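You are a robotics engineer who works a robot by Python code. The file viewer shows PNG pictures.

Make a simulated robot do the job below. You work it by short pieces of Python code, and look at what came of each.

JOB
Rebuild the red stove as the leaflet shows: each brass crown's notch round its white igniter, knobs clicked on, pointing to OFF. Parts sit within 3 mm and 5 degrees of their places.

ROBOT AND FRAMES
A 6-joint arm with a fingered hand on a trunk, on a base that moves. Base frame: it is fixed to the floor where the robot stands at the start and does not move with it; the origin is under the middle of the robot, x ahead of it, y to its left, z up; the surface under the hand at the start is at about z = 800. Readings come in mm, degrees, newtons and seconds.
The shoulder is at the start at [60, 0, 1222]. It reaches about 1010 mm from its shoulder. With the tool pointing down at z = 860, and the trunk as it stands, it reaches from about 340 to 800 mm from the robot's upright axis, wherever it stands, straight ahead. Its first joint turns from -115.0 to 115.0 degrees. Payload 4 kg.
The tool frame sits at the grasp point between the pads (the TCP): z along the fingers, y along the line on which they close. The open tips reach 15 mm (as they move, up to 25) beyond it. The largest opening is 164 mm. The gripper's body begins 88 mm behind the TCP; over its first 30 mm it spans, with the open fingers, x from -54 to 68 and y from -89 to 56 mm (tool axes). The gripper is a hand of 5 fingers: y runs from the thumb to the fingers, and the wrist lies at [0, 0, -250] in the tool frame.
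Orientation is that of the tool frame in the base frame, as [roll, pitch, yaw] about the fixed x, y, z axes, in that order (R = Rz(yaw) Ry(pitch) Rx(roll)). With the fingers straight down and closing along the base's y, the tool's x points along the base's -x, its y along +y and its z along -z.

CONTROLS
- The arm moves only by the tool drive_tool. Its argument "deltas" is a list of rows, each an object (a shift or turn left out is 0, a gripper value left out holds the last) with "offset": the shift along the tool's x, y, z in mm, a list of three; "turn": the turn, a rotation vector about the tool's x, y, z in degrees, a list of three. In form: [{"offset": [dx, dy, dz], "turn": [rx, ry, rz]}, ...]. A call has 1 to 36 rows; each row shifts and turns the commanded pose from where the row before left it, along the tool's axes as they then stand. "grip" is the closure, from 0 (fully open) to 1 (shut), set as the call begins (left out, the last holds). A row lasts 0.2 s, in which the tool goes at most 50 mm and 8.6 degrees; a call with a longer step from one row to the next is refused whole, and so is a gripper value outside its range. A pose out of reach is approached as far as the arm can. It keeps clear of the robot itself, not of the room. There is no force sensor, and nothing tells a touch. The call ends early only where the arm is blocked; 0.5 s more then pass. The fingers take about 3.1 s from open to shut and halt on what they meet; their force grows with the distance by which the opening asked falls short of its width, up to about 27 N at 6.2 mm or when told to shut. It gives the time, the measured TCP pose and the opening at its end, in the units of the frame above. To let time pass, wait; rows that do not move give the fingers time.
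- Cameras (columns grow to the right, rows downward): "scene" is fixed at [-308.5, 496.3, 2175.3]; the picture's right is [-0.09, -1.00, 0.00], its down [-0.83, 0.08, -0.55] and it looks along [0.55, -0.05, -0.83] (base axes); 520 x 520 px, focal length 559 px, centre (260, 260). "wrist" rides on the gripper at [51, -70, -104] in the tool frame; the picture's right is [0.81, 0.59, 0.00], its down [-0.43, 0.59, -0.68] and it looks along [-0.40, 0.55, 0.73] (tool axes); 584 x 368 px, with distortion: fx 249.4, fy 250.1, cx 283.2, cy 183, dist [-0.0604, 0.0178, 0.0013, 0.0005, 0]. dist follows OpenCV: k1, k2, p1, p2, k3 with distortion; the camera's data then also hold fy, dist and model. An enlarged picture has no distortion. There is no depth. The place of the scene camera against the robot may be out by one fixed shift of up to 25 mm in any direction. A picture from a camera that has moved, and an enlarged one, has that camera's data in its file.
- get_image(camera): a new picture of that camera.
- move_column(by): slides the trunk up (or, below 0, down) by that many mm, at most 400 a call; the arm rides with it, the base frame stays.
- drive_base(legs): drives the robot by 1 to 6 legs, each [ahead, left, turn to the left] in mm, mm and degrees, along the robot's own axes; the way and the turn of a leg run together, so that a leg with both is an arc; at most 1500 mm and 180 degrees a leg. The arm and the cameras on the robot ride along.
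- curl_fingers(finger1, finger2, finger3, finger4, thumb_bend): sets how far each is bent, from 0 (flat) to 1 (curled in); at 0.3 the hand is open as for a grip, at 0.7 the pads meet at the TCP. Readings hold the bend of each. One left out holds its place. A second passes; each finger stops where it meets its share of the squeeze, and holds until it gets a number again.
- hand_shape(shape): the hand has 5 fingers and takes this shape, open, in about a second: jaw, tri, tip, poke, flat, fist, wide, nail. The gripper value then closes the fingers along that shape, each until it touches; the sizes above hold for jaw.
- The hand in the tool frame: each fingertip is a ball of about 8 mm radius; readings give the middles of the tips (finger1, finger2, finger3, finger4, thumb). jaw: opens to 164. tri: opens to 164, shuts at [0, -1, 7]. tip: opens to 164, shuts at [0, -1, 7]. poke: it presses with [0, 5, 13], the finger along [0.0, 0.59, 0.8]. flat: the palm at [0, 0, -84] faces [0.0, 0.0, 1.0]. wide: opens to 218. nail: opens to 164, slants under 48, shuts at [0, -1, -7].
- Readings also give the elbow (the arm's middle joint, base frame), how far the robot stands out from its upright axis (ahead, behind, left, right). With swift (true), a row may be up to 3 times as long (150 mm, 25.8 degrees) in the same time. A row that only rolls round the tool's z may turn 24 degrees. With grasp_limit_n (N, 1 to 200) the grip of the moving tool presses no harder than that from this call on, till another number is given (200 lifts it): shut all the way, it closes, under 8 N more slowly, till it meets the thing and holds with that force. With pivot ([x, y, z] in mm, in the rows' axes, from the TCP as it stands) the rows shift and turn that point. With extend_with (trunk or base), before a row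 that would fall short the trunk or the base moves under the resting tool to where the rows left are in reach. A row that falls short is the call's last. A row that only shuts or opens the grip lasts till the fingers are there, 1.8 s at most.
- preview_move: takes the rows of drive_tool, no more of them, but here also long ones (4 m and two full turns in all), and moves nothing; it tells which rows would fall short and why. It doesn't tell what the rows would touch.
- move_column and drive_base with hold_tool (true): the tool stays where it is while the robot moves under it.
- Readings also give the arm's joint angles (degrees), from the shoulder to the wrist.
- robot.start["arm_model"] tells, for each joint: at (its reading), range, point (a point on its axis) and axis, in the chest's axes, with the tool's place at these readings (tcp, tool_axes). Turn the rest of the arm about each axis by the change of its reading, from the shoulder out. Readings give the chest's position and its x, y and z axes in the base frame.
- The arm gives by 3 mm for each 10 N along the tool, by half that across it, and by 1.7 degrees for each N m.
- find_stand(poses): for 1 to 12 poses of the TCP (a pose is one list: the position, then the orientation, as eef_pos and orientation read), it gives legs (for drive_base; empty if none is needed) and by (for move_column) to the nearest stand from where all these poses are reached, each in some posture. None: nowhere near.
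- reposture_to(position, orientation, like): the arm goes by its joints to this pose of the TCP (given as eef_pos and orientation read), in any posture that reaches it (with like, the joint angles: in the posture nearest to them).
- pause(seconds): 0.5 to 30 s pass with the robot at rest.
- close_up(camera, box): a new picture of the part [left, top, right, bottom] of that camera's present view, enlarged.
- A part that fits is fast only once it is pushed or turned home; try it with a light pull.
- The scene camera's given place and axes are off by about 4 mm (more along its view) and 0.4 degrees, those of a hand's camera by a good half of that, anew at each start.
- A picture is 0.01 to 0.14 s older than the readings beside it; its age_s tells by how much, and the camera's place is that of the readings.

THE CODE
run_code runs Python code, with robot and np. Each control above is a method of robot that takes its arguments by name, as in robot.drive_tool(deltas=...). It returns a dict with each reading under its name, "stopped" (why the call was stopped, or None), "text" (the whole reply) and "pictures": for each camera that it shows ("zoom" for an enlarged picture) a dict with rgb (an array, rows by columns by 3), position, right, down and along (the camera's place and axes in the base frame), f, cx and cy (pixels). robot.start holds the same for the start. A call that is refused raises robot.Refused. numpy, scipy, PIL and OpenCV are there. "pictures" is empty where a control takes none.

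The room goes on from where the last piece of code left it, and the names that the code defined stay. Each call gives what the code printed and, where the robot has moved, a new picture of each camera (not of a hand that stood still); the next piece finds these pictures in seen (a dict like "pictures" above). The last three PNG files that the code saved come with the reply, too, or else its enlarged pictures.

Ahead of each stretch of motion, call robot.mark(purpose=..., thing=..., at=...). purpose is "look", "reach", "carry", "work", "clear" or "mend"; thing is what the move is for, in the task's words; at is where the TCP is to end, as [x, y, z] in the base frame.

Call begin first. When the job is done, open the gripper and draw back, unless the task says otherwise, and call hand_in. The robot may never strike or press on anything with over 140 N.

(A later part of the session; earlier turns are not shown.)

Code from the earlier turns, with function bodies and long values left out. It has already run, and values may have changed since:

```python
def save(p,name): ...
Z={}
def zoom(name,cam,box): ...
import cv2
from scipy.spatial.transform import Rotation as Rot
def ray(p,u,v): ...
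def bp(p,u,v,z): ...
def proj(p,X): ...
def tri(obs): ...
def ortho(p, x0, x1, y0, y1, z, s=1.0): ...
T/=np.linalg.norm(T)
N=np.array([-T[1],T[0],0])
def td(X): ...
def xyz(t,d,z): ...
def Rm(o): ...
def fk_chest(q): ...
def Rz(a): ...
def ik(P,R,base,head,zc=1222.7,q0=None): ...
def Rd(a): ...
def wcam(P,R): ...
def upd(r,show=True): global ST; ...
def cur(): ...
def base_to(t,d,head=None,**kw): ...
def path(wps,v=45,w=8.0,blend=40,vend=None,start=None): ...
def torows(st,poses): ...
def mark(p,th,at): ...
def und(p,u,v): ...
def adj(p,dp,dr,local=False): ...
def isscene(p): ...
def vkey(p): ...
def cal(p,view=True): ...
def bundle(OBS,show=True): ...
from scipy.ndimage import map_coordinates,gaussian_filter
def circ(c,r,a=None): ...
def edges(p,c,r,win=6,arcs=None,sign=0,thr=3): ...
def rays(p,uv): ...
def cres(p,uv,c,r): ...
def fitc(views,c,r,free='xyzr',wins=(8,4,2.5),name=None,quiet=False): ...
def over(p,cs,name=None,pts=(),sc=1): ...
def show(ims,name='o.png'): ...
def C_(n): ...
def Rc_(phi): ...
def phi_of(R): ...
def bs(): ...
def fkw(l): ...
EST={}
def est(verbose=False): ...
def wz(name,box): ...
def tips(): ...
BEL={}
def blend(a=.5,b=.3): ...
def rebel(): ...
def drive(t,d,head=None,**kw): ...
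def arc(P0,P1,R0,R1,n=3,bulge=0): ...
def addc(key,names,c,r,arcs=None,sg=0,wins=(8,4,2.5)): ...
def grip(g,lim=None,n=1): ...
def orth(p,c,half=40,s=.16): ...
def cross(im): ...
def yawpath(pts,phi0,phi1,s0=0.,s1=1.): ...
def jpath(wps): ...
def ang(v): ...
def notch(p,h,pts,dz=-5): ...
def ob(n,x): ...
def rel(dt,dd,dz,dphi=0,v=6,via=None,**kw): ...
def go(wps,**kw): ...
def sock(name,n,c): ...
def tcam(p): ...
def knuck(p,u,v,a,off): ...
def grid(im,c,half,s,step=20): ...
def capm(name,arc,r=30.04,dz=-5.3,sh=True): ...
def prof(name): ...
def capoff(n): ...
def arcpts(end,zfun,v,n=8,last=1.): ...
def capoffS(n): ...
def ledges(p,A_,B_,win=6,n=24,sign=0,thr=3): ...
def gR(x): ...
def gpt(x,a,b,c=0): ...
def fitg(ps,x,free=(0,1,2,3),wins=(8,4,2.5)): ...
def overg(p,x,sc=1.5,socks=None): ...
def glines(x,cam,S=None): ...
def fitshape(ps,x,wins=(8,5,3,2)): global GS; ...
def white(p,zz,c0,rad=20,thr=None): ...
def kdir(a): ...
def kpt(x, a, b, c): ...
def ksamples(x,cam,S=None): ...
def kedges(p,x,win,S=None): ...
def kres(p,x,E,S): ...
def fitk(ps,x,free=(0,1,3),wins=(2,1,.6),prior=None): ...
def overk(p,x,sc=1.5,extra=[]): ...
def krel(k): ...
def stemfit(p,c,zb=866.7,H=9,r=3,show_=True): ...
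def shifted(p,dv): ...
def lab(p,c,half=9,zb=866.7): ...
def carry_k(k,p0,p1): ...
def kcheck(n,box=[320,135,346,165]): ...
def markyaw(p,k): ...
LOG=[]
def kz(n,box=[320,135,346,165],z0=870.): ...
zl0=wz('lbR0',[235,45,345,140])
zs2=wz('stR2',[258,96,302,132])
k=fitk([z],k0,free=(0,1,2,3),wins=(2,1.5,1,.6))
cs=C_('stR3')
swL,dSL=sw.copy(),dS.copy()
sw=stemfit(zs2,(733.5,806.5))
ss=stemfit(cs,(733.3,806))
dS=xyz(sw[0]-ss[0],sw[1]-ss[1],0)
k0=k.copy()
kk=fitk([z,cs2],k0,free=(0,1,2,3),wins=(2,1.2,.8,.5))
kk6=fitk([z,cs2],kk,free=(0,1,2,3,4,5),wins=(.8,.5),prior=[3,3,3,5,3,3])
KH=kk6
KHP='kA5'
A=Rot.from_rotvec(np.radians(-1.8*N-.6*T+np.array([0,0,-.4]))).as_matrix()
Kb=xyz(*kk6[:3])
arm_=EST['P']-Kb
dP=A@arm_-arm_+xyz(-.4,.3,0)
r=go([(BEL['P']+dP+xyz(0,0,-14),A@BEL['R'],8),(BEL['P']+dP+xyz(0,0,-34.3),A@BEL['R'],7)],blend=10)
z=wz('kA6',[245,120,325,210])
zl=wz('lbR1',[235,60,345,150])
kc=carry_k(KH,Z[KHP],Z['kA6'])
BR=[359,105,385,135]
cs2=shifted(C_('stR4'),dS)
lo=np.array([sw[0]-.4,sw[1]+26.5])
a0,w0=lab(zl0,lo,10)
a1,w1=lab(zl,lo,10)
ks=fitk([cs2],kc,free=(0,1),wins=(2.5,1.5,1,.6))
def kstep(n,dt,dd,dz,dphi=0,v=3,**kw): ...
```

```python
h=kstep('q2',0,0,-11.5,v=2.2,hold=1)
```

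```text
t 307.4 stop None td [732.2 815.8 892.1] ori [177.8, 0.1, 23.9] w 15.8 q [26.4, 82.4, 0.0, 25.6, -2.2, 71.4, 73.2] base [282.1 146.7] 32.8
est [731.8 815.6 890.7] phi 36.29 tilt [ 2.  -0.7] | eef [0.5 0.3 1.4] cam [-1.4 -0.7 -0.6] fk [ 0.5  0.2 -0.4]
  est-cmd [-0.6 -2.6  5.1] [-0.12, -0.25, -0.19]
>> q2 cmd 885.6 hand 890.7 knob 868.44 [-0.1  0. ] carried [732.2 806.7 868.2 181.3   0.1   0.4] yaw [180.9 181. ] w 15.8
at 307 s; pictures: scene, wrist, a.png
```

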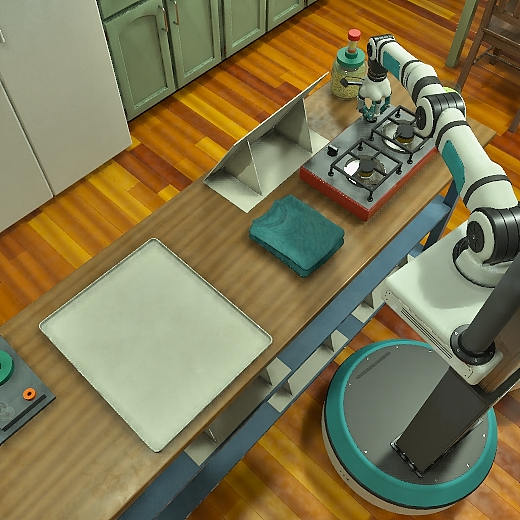

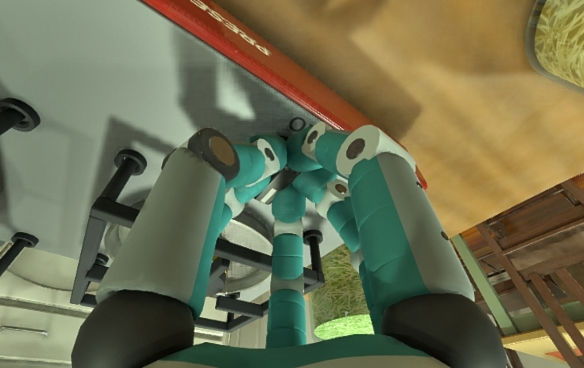

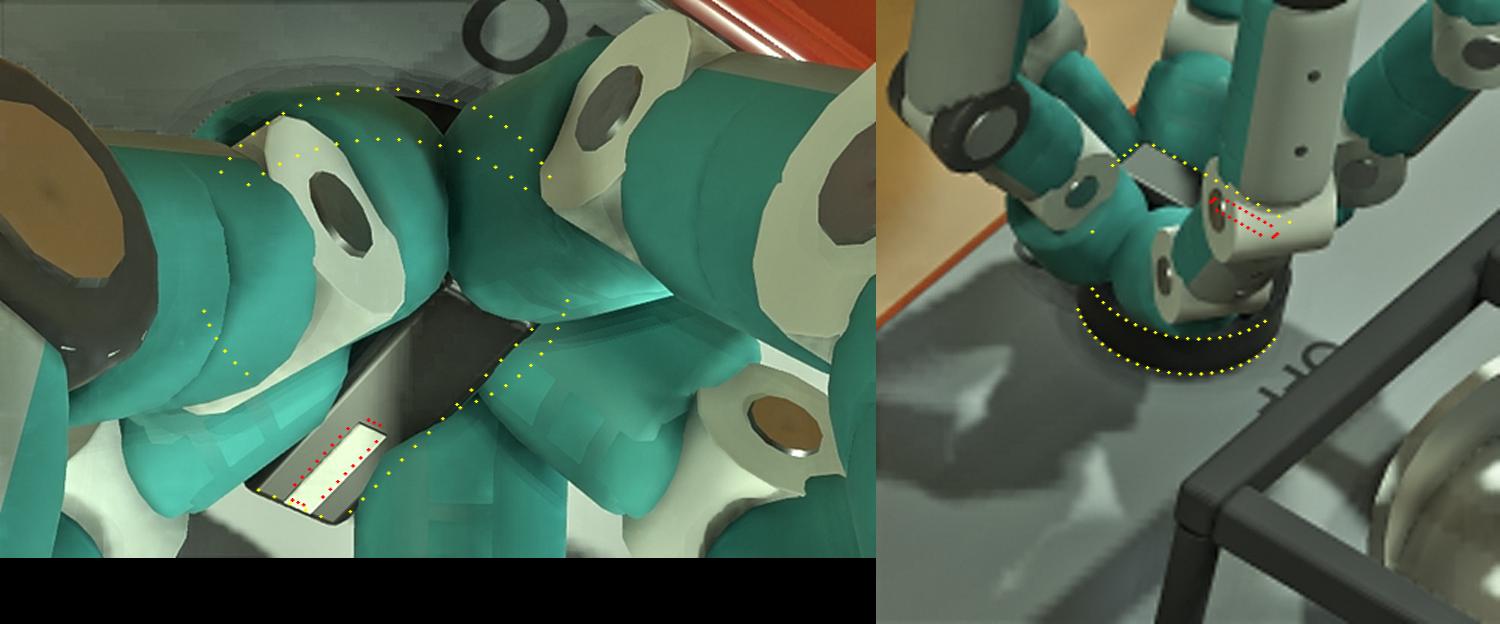

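```python
r=go([(BEL['P']+xyz(0,0,7),BEL['R'],3.5),(BEL['P']+xyz(0,0,9.2),BEL['R'],.8)],blend=0.5,hold=1)
n='q3';z=wz(n,[245,120,325,210]);kc=carry_k(KH,Z[KHP],Z[n]);h,o,cs2=kz(n,BR,kc[2]);print(td(BEL['P']),h,o,kc.round(1),markyaw(z,kc)[:2])
show([overk(z,kc,1.5),overk(cs2,np.r_[sw[:2],h,kc[3:]],1.2)],'a.png')
```

```text
t 309.1 stop None td [732.4 815.8 892.4] ori [177.9, 0.1, 23.9] w 15.8 q [26.5, 80.9, 0.0, 28.1, -2.0, 70.4, 73.0] base [282.  146.8] 32.8
est [732.5 815.7 891.1] phi 36.32 tilt [ 1.9 -0.7] | eef [-0.   0.1  1.3] cam [ 0.3 -1.1  0.7] fk [-0.1  0.5 -1. ]
  est-cmd [ 0.1 -2.5 -3.7] [-0.09, -0.08, -0.17]
[732.3 818.1 894.8] 868.4409950203745 [-0.1  0. ] [732.8 806.8 868.6 181.4   0.1   0.6] (array([180.9, 181. ]), 65)
at 309 s; pictures: scene, wrist, a.png
```

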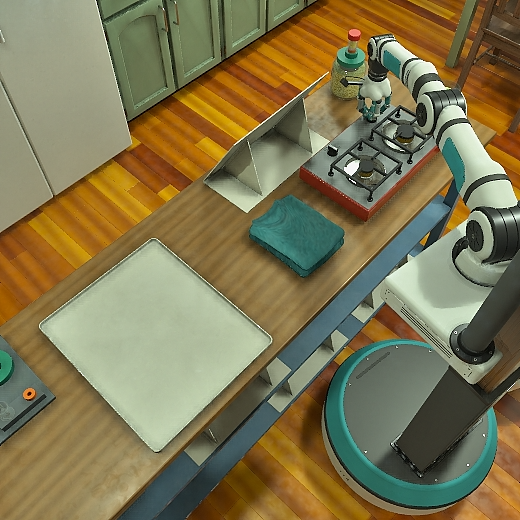

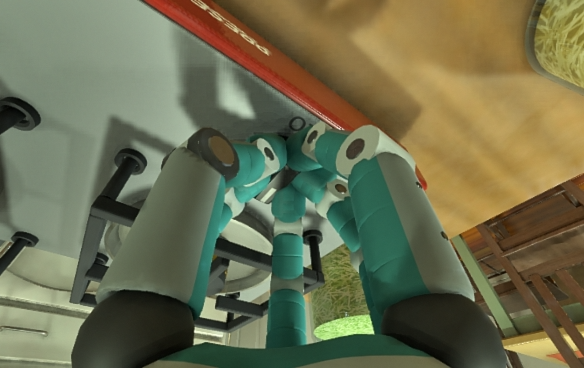

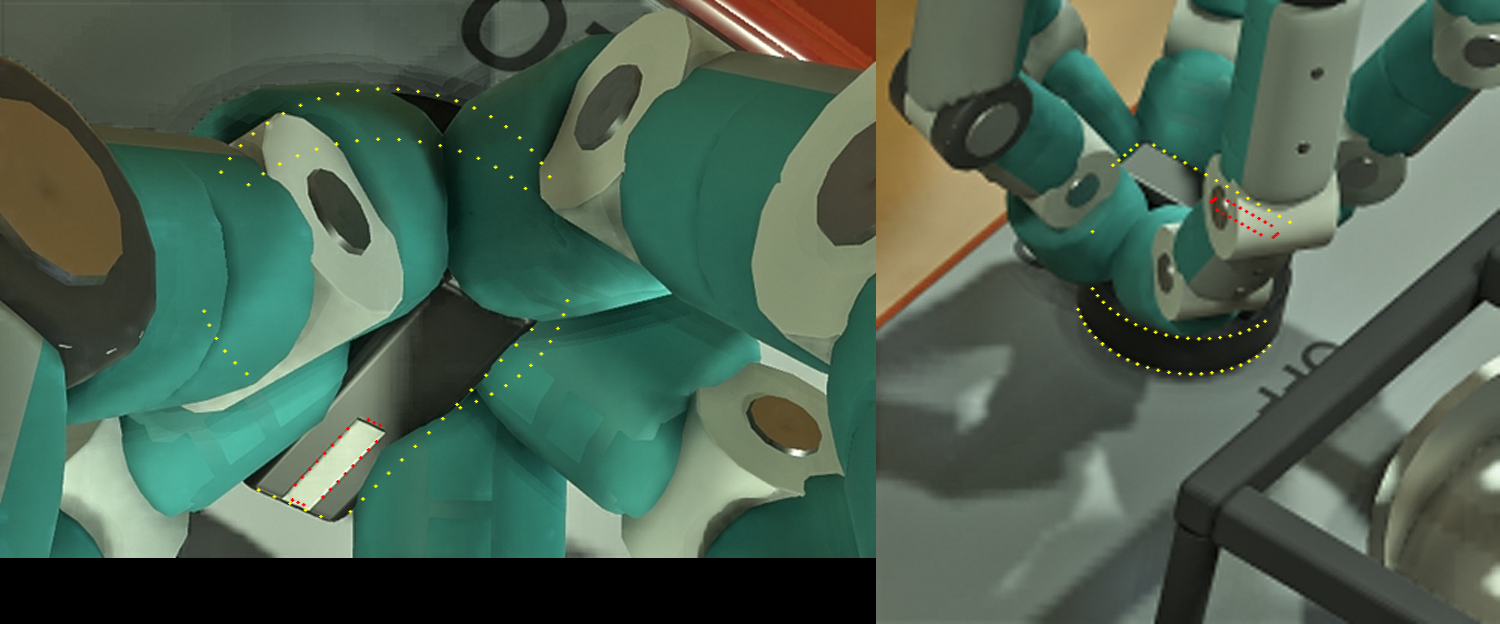

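```python
h=kstep('q4',0,0,1.1,v=.6,hold=1)
```

```text
t 310.4 stop None td [733.  816.9 894.8] ori [177.9, 0.0, 23.9] w 15.4 q [26.4, 80.3, 0.0, 28.8, -1.9, 70.1, 73.0] base [282.1 146.7] 32.8
est [732.2 816.5 894. ] phi 36.36 tilt [ 1.9 -0.5] | eef [0.8 0.3 0.8] cam [ 0.5 -1.4 -0. ] fk [-0.7  0.6 -0.4]
  est-cmd [-0.1 -1.6 -1.9] [0.07, -0.09, -0.12]
>> q4 cmd 895.9 hand 894.0 knob 871.25 [-0.3  0.3] carried [732.5 807.7 871.5 181.4   0.3   0.6] yaw [180.9 180.8] w 15.4
at 310 s; pictures: scene, wrist, a.png
```

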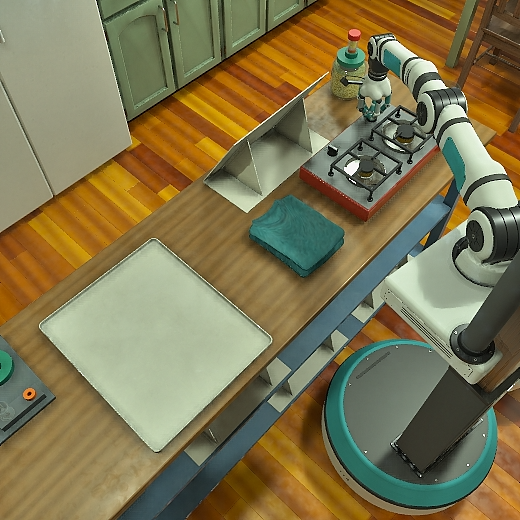

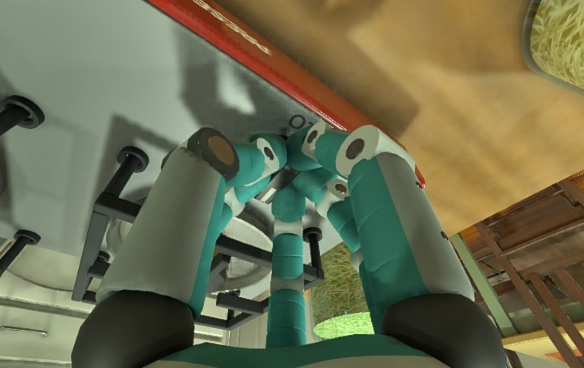

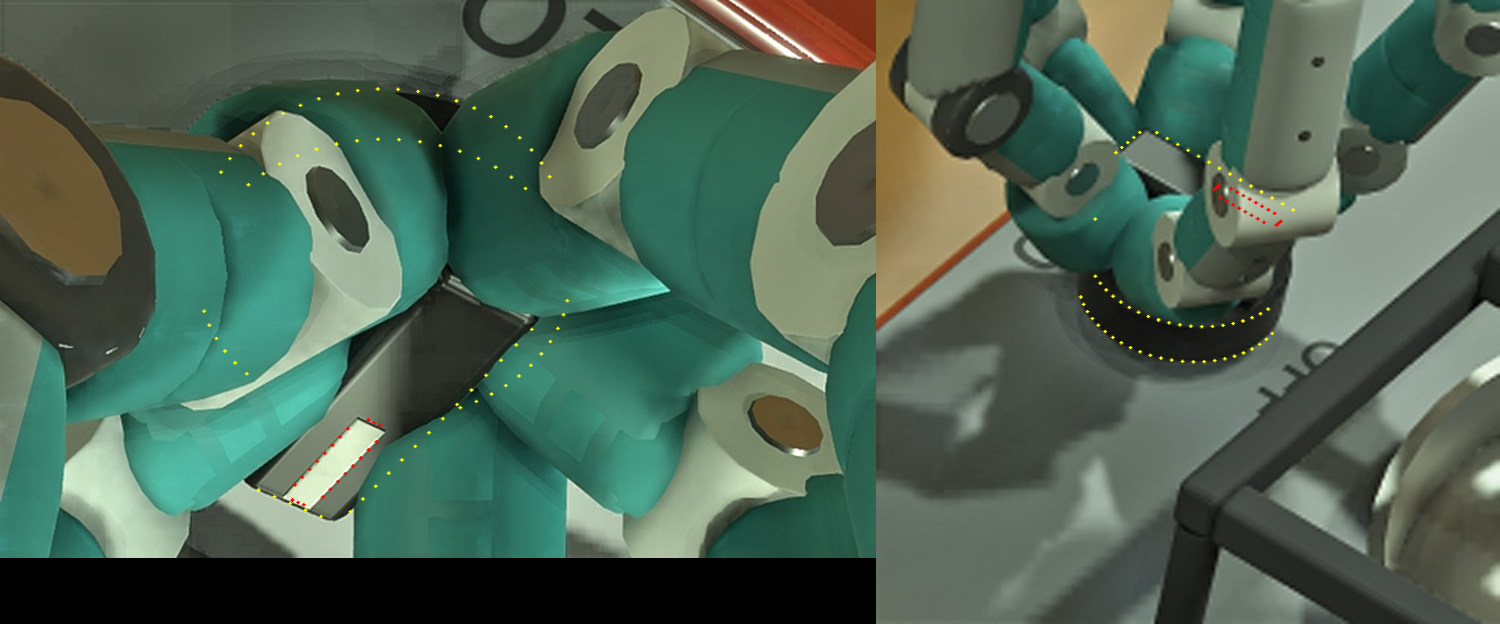

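```python
mark('mend','second knob',xyz(733,815,890))
h=kstep('q5',0,-.4,-10.5,v=2.2,hold=1)
mark('work','second knob',xyz(733,815,891))
r=go([(BEL['P']+xyz(0,0,7),BEL['R'],3.5),(BEL['P']+xyz(0,0,8.7),BEL['R'],.7)],blend=0.5,hold=1)
n='q6';z=wz(n,[245,120,325,210]);kc=carry_k(KH,Z[KHP],Z[n]);h,o,cs2=kz(n,BR,kc[2]);print(td(BEL['P']),h,o,kc.round(1),markyaw(z,kc)[:2])
show([overk(z,kc,1.5),overk(cs2,np.r_[sw[:2],h,kc[3:]],1.2)],'a.png')
```

```text
t 312.3 stop None td [733.6 816.  890.3] ori [177.8, 0.0, 24.0] w 15.9 q [26.4, 82.2, 0.0, 26.0, -2.2, 71.2, 73.1] base [282.  146.7] 32.8
est [732.1 815.7 890.3] phi 36.36 tilt [ 2.1 -0.7] | eef [1.5 0.3 0. ] cam [-1.3 -2.   0.7] fk [-0.1  0.9 -0.4]
  est-cmd [-0.3 -2.1  4.8] [-0.08, -0.26, -0.12]
>> q5 cmd 885.4 hand 890.3 knob 868.45 [-0.1  0. ] carried [732.5 806.8 867.7 181.4   0.1   0.4] yaw [181.2 181.2] w 15.9
t 314.0 stop None td [733.8 816.  890.7] ori [177.9, 0.0, 23.9] w 15.8 q [26.5, 80.6, 0.0, 28.6, -1.9, 70.1, 73.0] base [282.1 146.7] 32.8
est [732.5 816.4 891.2] phi 36.31 tilt [ 1.9 -0.6] | eef [ 1.3 -0.4 -0.5] cam [-0.9 -1.4  0.9] fk [-0.2  0.9 -0.2]
  est-cmd [ 0.2 -1.4 -2.9] [-0.0, -0.09, -0.18]
[732.3 817.7 894.1] 868.4673763124083 [-0.1  0. ] [732.9 807.5 868.7 181.4   0.2   0.6] (array([181.2, 181.2]), 65)
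at 314 s; pictures: scene, wrist, a.png
```

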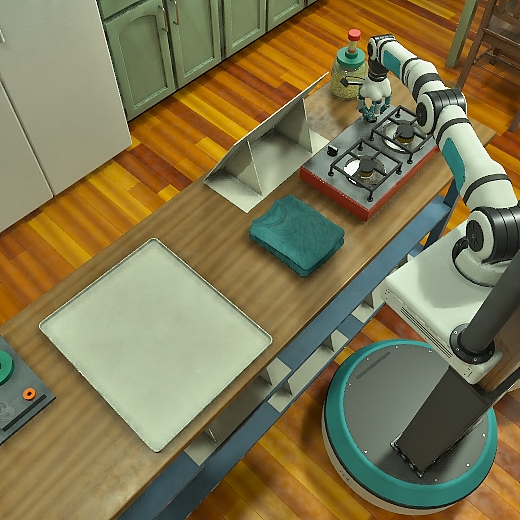

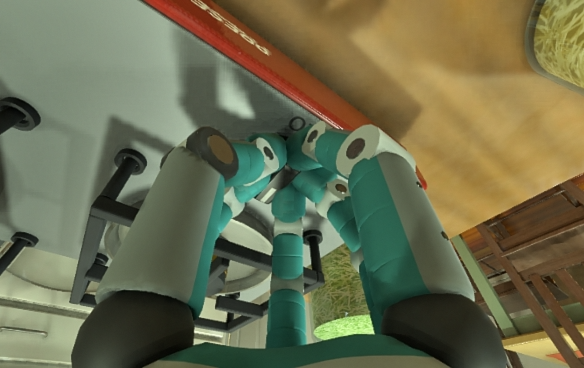

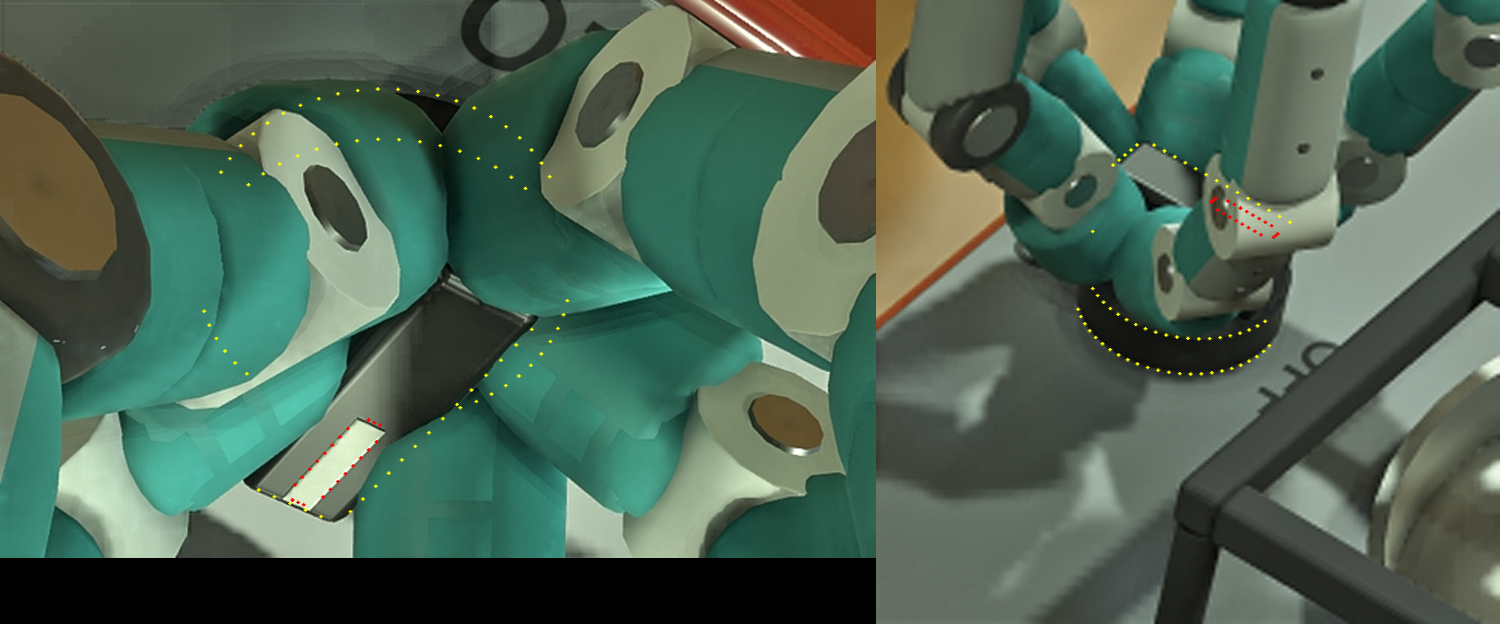

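```python
r=rel(0,0,-2.0,v=3)
mark('clear','second knob',xyz(760,590,1040))
r=grip(1-42/218)
z=wz('kA7',[240,115,330,215]);k=fitk([z],np.r_[sw[:2]+[0,.8],868.5,181,0,0],free=(0,1,2,3),wins=(2.5,1.5,1,.6));print(markyaw(z,k)[:2]);h,o,cs2=kz('kA7',BR,868.5);print(h,o)
show([overk(z,k,1.5),overk(cs2,np.r_[sw[:2],h,k[3],0,0],1.2)],'a.png')
blend(.5);Pn=td(BEL['P'])
r=go([(xyz(Pn[0],Pn[1],912),BEL['R'],10),(xyz(Pn[0],Pn[1]-3,955),BEL['R'],20)],blend=12)
zf=wz('kRf',[235,70,335,160]);kR=fitk([zf],np.r_[sw[:2],868.4,181,0,0],free=(0,1,3));print(markyaw(zf,kR)[:2])
zg=wz('crR',[170,150,330,290])
show([overk(zf,kR,1.5),cv2.resize(zg['rgb'].astype('uint8'),None,fx=1.5,fy=1.5)],'b.png')
```

```text
t 314.9 stop None td [733.6 816.  890.7] ori [177.9, 0.1, 23.9] w 15.8 q [26.4, 80.8, 0.0, 28.3, -2.0, 70.2, 73.0] base [282.1 146.7] 32.8
est [732.2 816.4 891.2] phi 36.35 tilt [ 1.9 -0.7] | eef [ 1.5 -0.4 -0.5] cam [-0.7 -1.5  0.8] fk [-0.4  0.9 -0.1]
  est-cmd [-0.2 -1.3 -0.9] [-0.06, -0.14, -0.13]
t 316.6 stop None td [733.1 816.1 890.4] ori [177.9, 0.0, 23.9] w 42.6 q [26.4, 80.8, 0.0, 28.5, -1.9, 70.0, 73.0] base [282.1 146.7] 32.8
[0.6, 0.6, 0.59, 0.6, 0.6] [[26.6, -8.6, 5.9], [16.8, 24.7, 6.2], [-18.0, 23.6, 6.3], [-28.3, -9.3, 6.0], [-0.4, -27.4, 5.6]]
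est [731.6 816.4 890.5] phi 36.35 tilt [ 1.9 -0.6] | eef [ 1.6 -0.3 -0.1] cam [-0.5 -1.3  1.2] fk [-0.5  0.8 -0.5]
knob [732.72, 807.01, 868.4, 180.5, 0.0, 0.0] [49] 0.04 sd [0.1, 0.1, 0.17, 0.31]
(array([181.4, 181.3]), 65)
863.3271922992873 [ 0. -0.]
t 318.1 stop None td [733.3 813.8 954.4] ori [178.1, 0.0, 23.8] w 42.6 q [26.7, 73.2, 0.0, 33.7, -1.9, 72.4, 72.7] base [282.1 146.7] 32.8
est [733.  813.1 953.9] phi 36.31 tilt [ 1.8 -0.6] | eef [0.2 0.8 0.5] cam [-1.  -1.   0.5] fk [ 0.4  0.1 -0.5]
  est-cmd [ 1.1 -1.  -1.1] [0.02, 0.03, -0.14]
knob [732.15, 807.21, 868.4, 181.3, 0.0, 0.0] [40] 0.02 sd [0.02, 0.03, 0.19]
(array([181.7, 181.4]), 46)
at 318 s; pictures: scene, wrist, a.png, b.png
```

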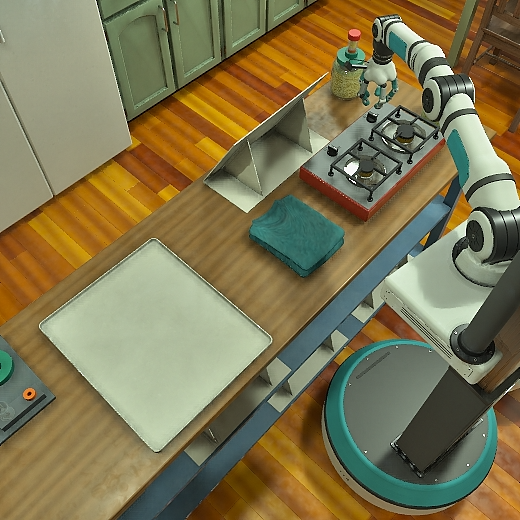

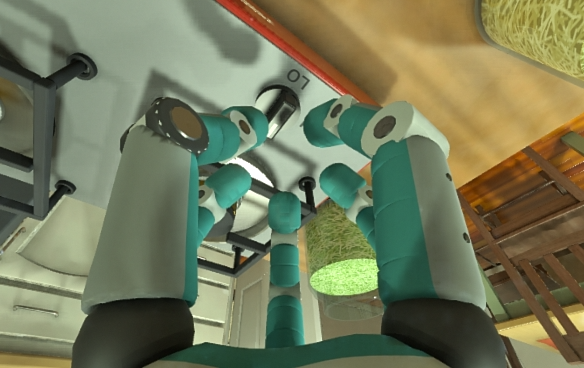

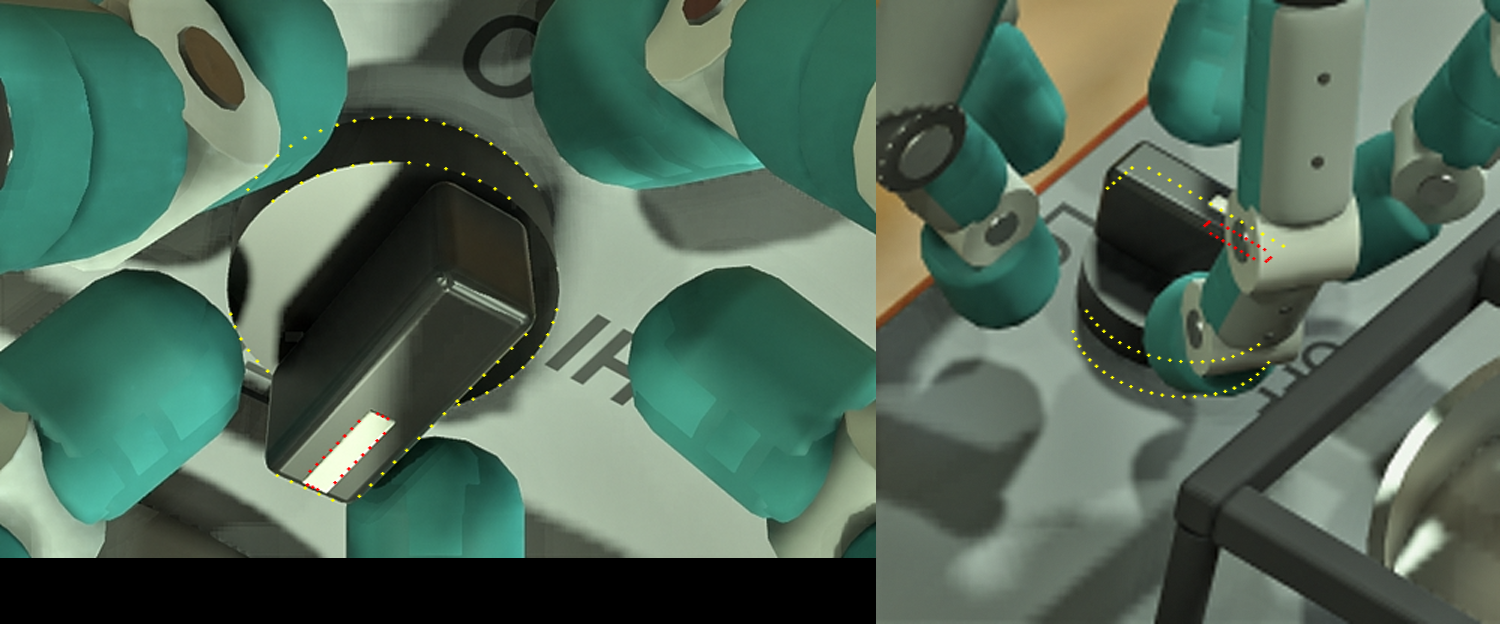

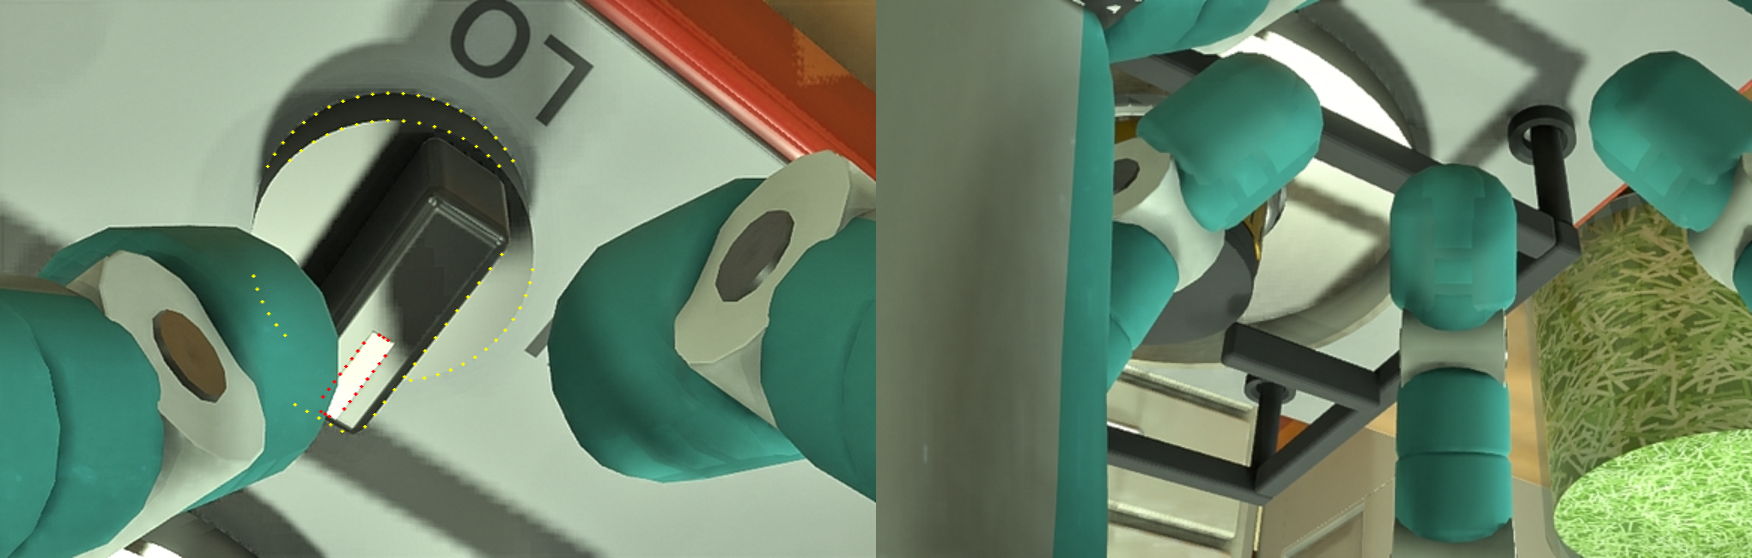

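```python
mark('clear','second knob',xyz(720,500,1060))
w=[(xyz(735,780,1000),Rc_(36),24),(xyz(732,640,1045),Rc_(32),38),(xyz(720,500,1060),Rc_(26),30)]
jpath(w)
r=go(w,grip=0,blend=50,hold=2);print(r['width'])
zoom('fin','scene',[300,90,455,225]);zoom('fL','scene',[318,138,344,168]);zoom('fR','scene',BR)
zoom('fbL','scene',[335,135,400,205]);zoom('fbR','scene',[372,100,437,170])
ims=[]
for n,s_,d_ in[('fL',swL,dSL),('fR',sw,dS)]:
    p=shifted(C_(n),d_);k=fitk([p],np.r_[s_[:2],868.4,181.5,0,0],free=(2,),wins=(1,.6));print(n,markyaw(p,k)[:2]);ims.append(overk(p,k,1.3))
show(ims,'a.png');show([cv2.resize(Z['fin']['rgb'].astype('uint8'),None,fx=2,fy=2,interpolation=cv2.INTER_CUBIC)],'b.png')
show([cv2.resize(Z[n]['rgb'].astype('uint8'),None,fx=1.6,fy=1.6,interpolation=cv2.INTER_CUBIC) for n in['fbL','fbR']],'c.png')
```

```text
[ 735.  780. 1000.] 36 [28.8 62.9  0.  46.6 -0.1 70.5 70.5] 0.0
[ 732.  640. 1045.] 32 [36.5 39.1  0.  82.1 -0.1 58.8 66.9] 0.0
[ 720.  500. 1060.] 26 [ 46.6  23.7   0.  104.5  -0.1  51.9  62.8] 0.0
t 321.9 stop None td [ 720.7  501.1 1061.2] ori [-179.9, 0.3, 13.6] w 215.9 q [46.6, 23.9, 0.0, 103.9, -0.2, 52.4, 62.5] base [282.1 146.7] 32.8
est [ 720.4  499.9 1060.3] phi 26.11 tilt [-0.2 -0.3] | eef [0.3 1.2 0.9] cam [-0.5 -0.9  0. ] fk [ 0.1 -0.1 -0.5]
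  est-cmd [ 0.4 -0.1  0.3] [-0.28, 0.17, 0.11]
215.9
knob [522.67, 804.34, 868.61, 181.5, 0.0, 0.0] [56] 0.088 sd [0.03]
fL (array([182.1, 182. ]), 65)
knob [733.31, 806.23, 868.69, 181.5, 0.0, 0.0] [55] 0.054 sd [0.03]
fR (array([181.6, 181. ]), 65)
at 322 s; pictures: scene, wrist, a.png, b.png, c.png
```

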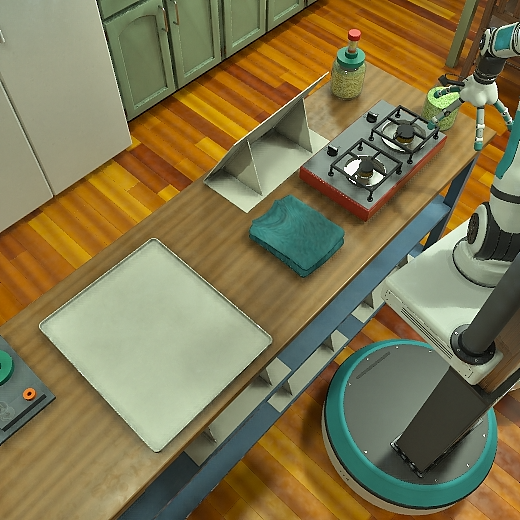

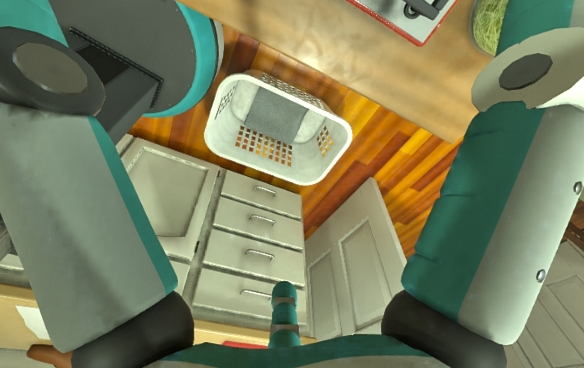

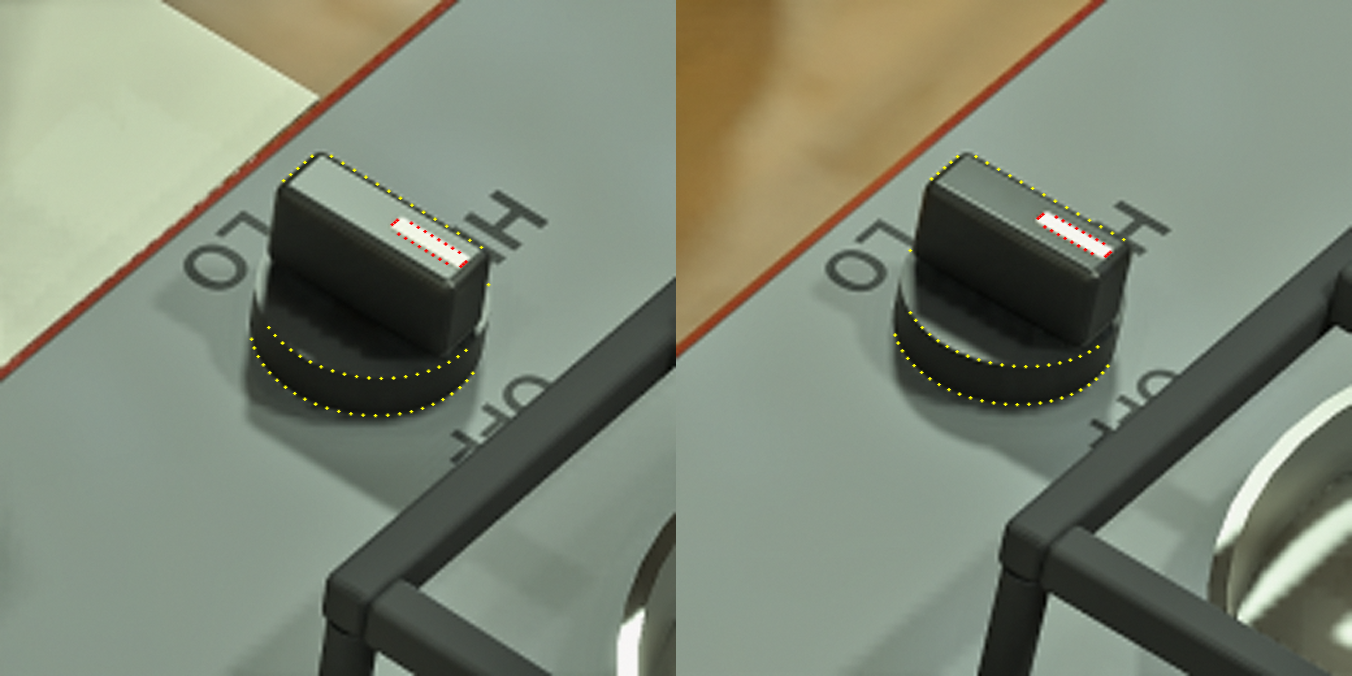

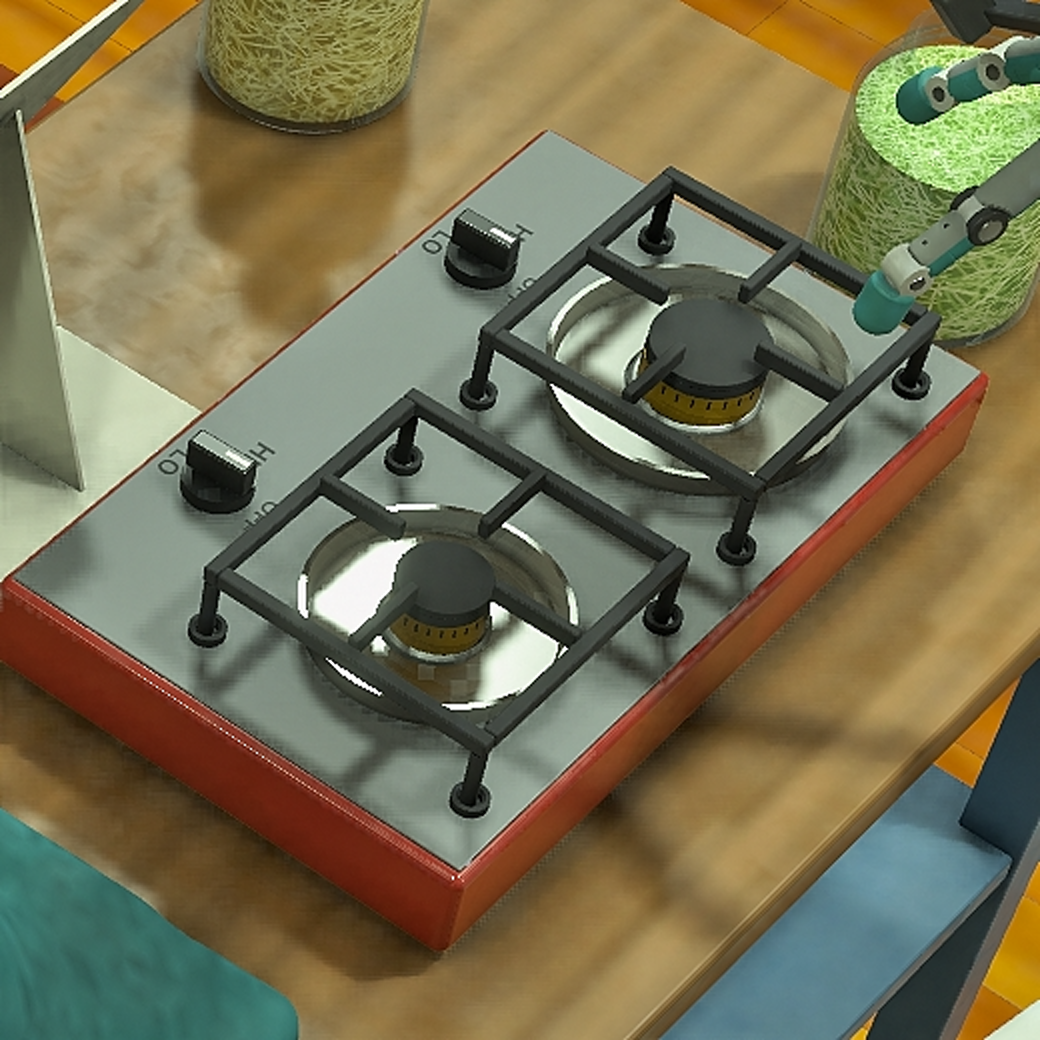

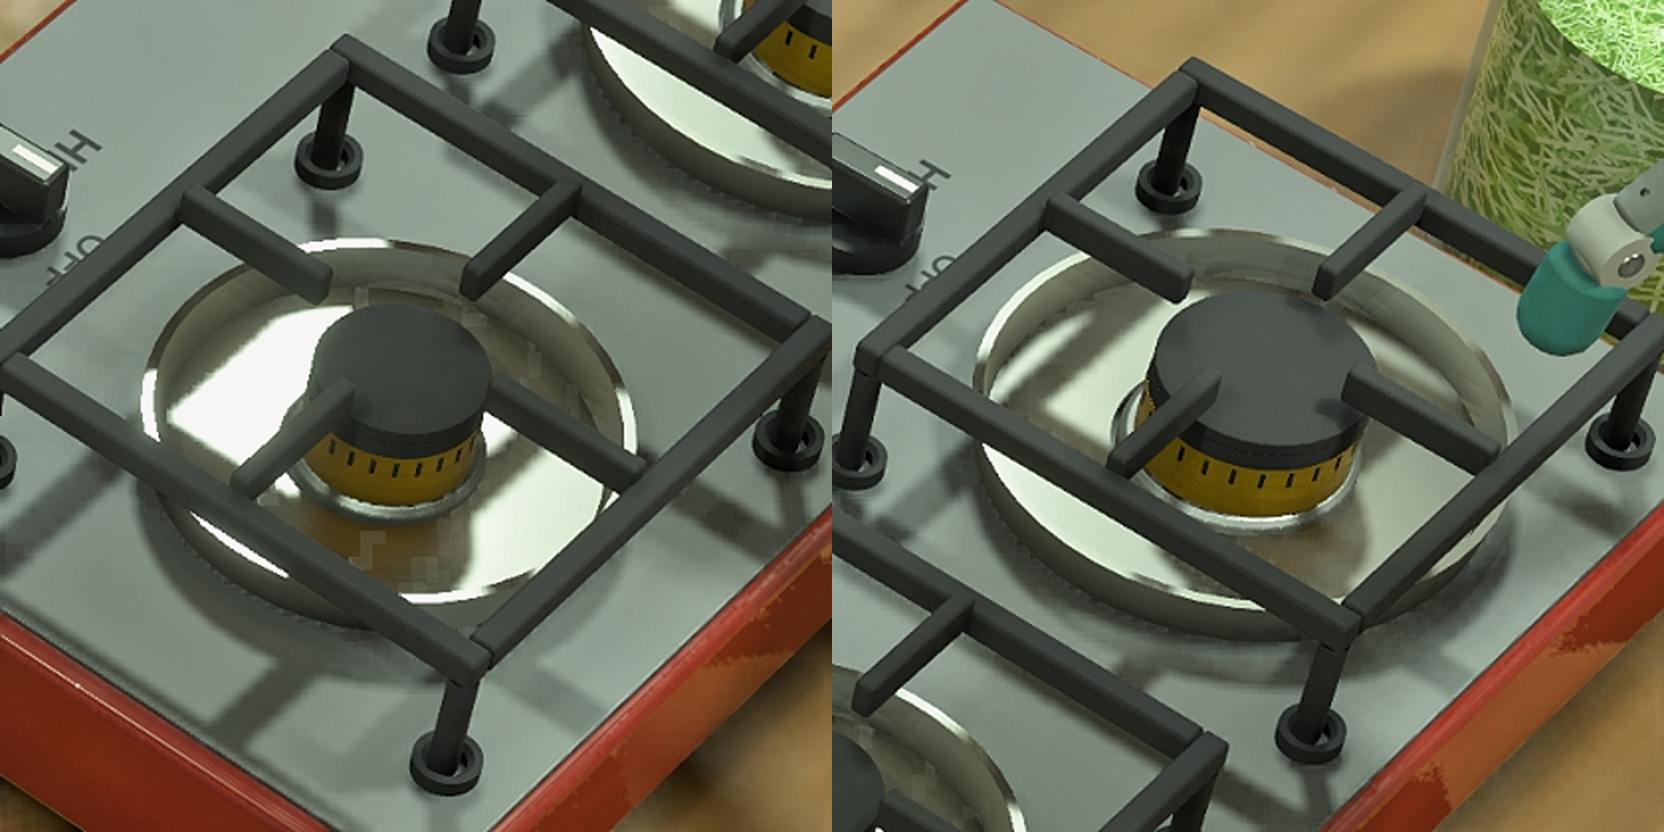

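```python
a=robot.start['pictures']['scene']['rgb'].astype('uint8');b=robot.get_image(camera='scene')['pictures']['scene']['rgb'].astype('uint8')
d=np.clip(abs(gaussian_filter(a.astype(float),(1,1,0))-gaussian_filter(b.astype(float),(1,1,0))).max(2)*3,0,255).astype('uint8')
show([a,b,np.dstack([d]*3)],'a.png')
ims=[]
for c,old,new in[((524.6,674,885),['mv68','mv67'],'fbL'),((735.1,677,885),['mv51','mv56'],'fbR')]:
    for o in old+[new]: ims.append(orth(C_(o),c,45,.3))
show(ims,'b.png')
```

```text
at 322 s; pictures: a.png, b.png
```

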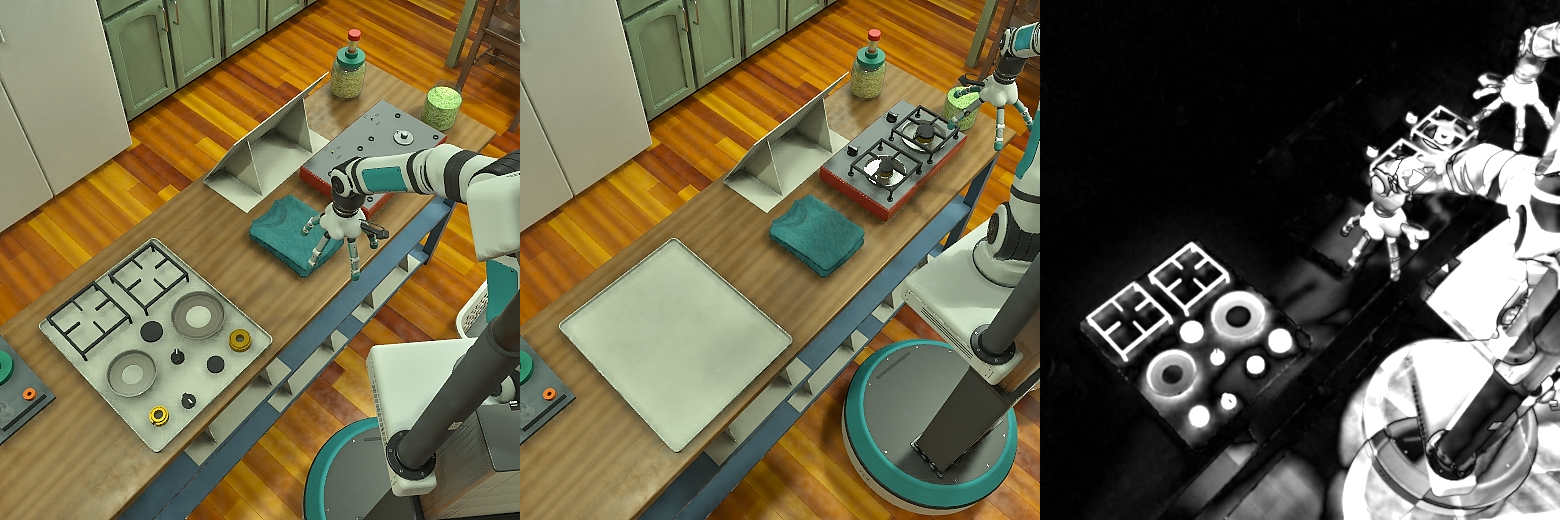

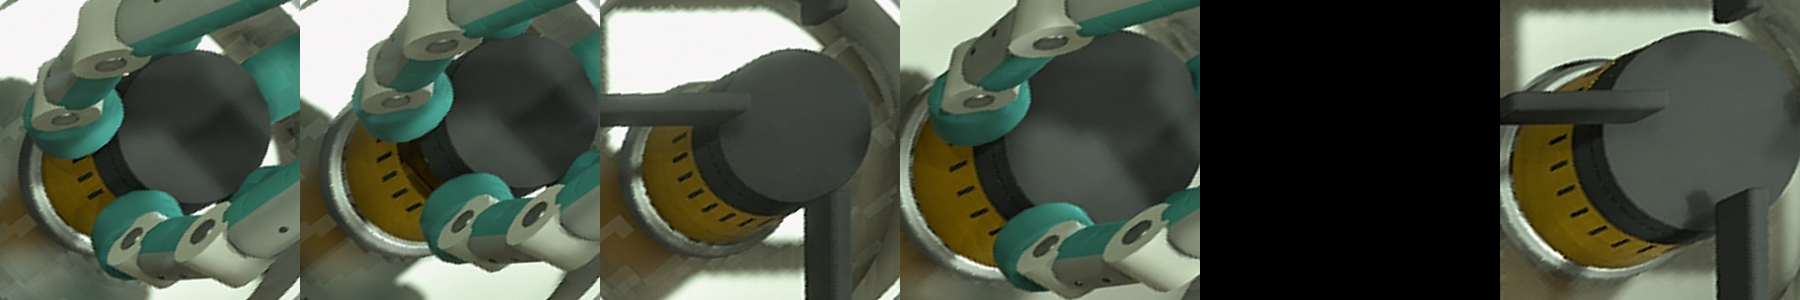

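Request:
hand_in()

```text
Handed in.
```

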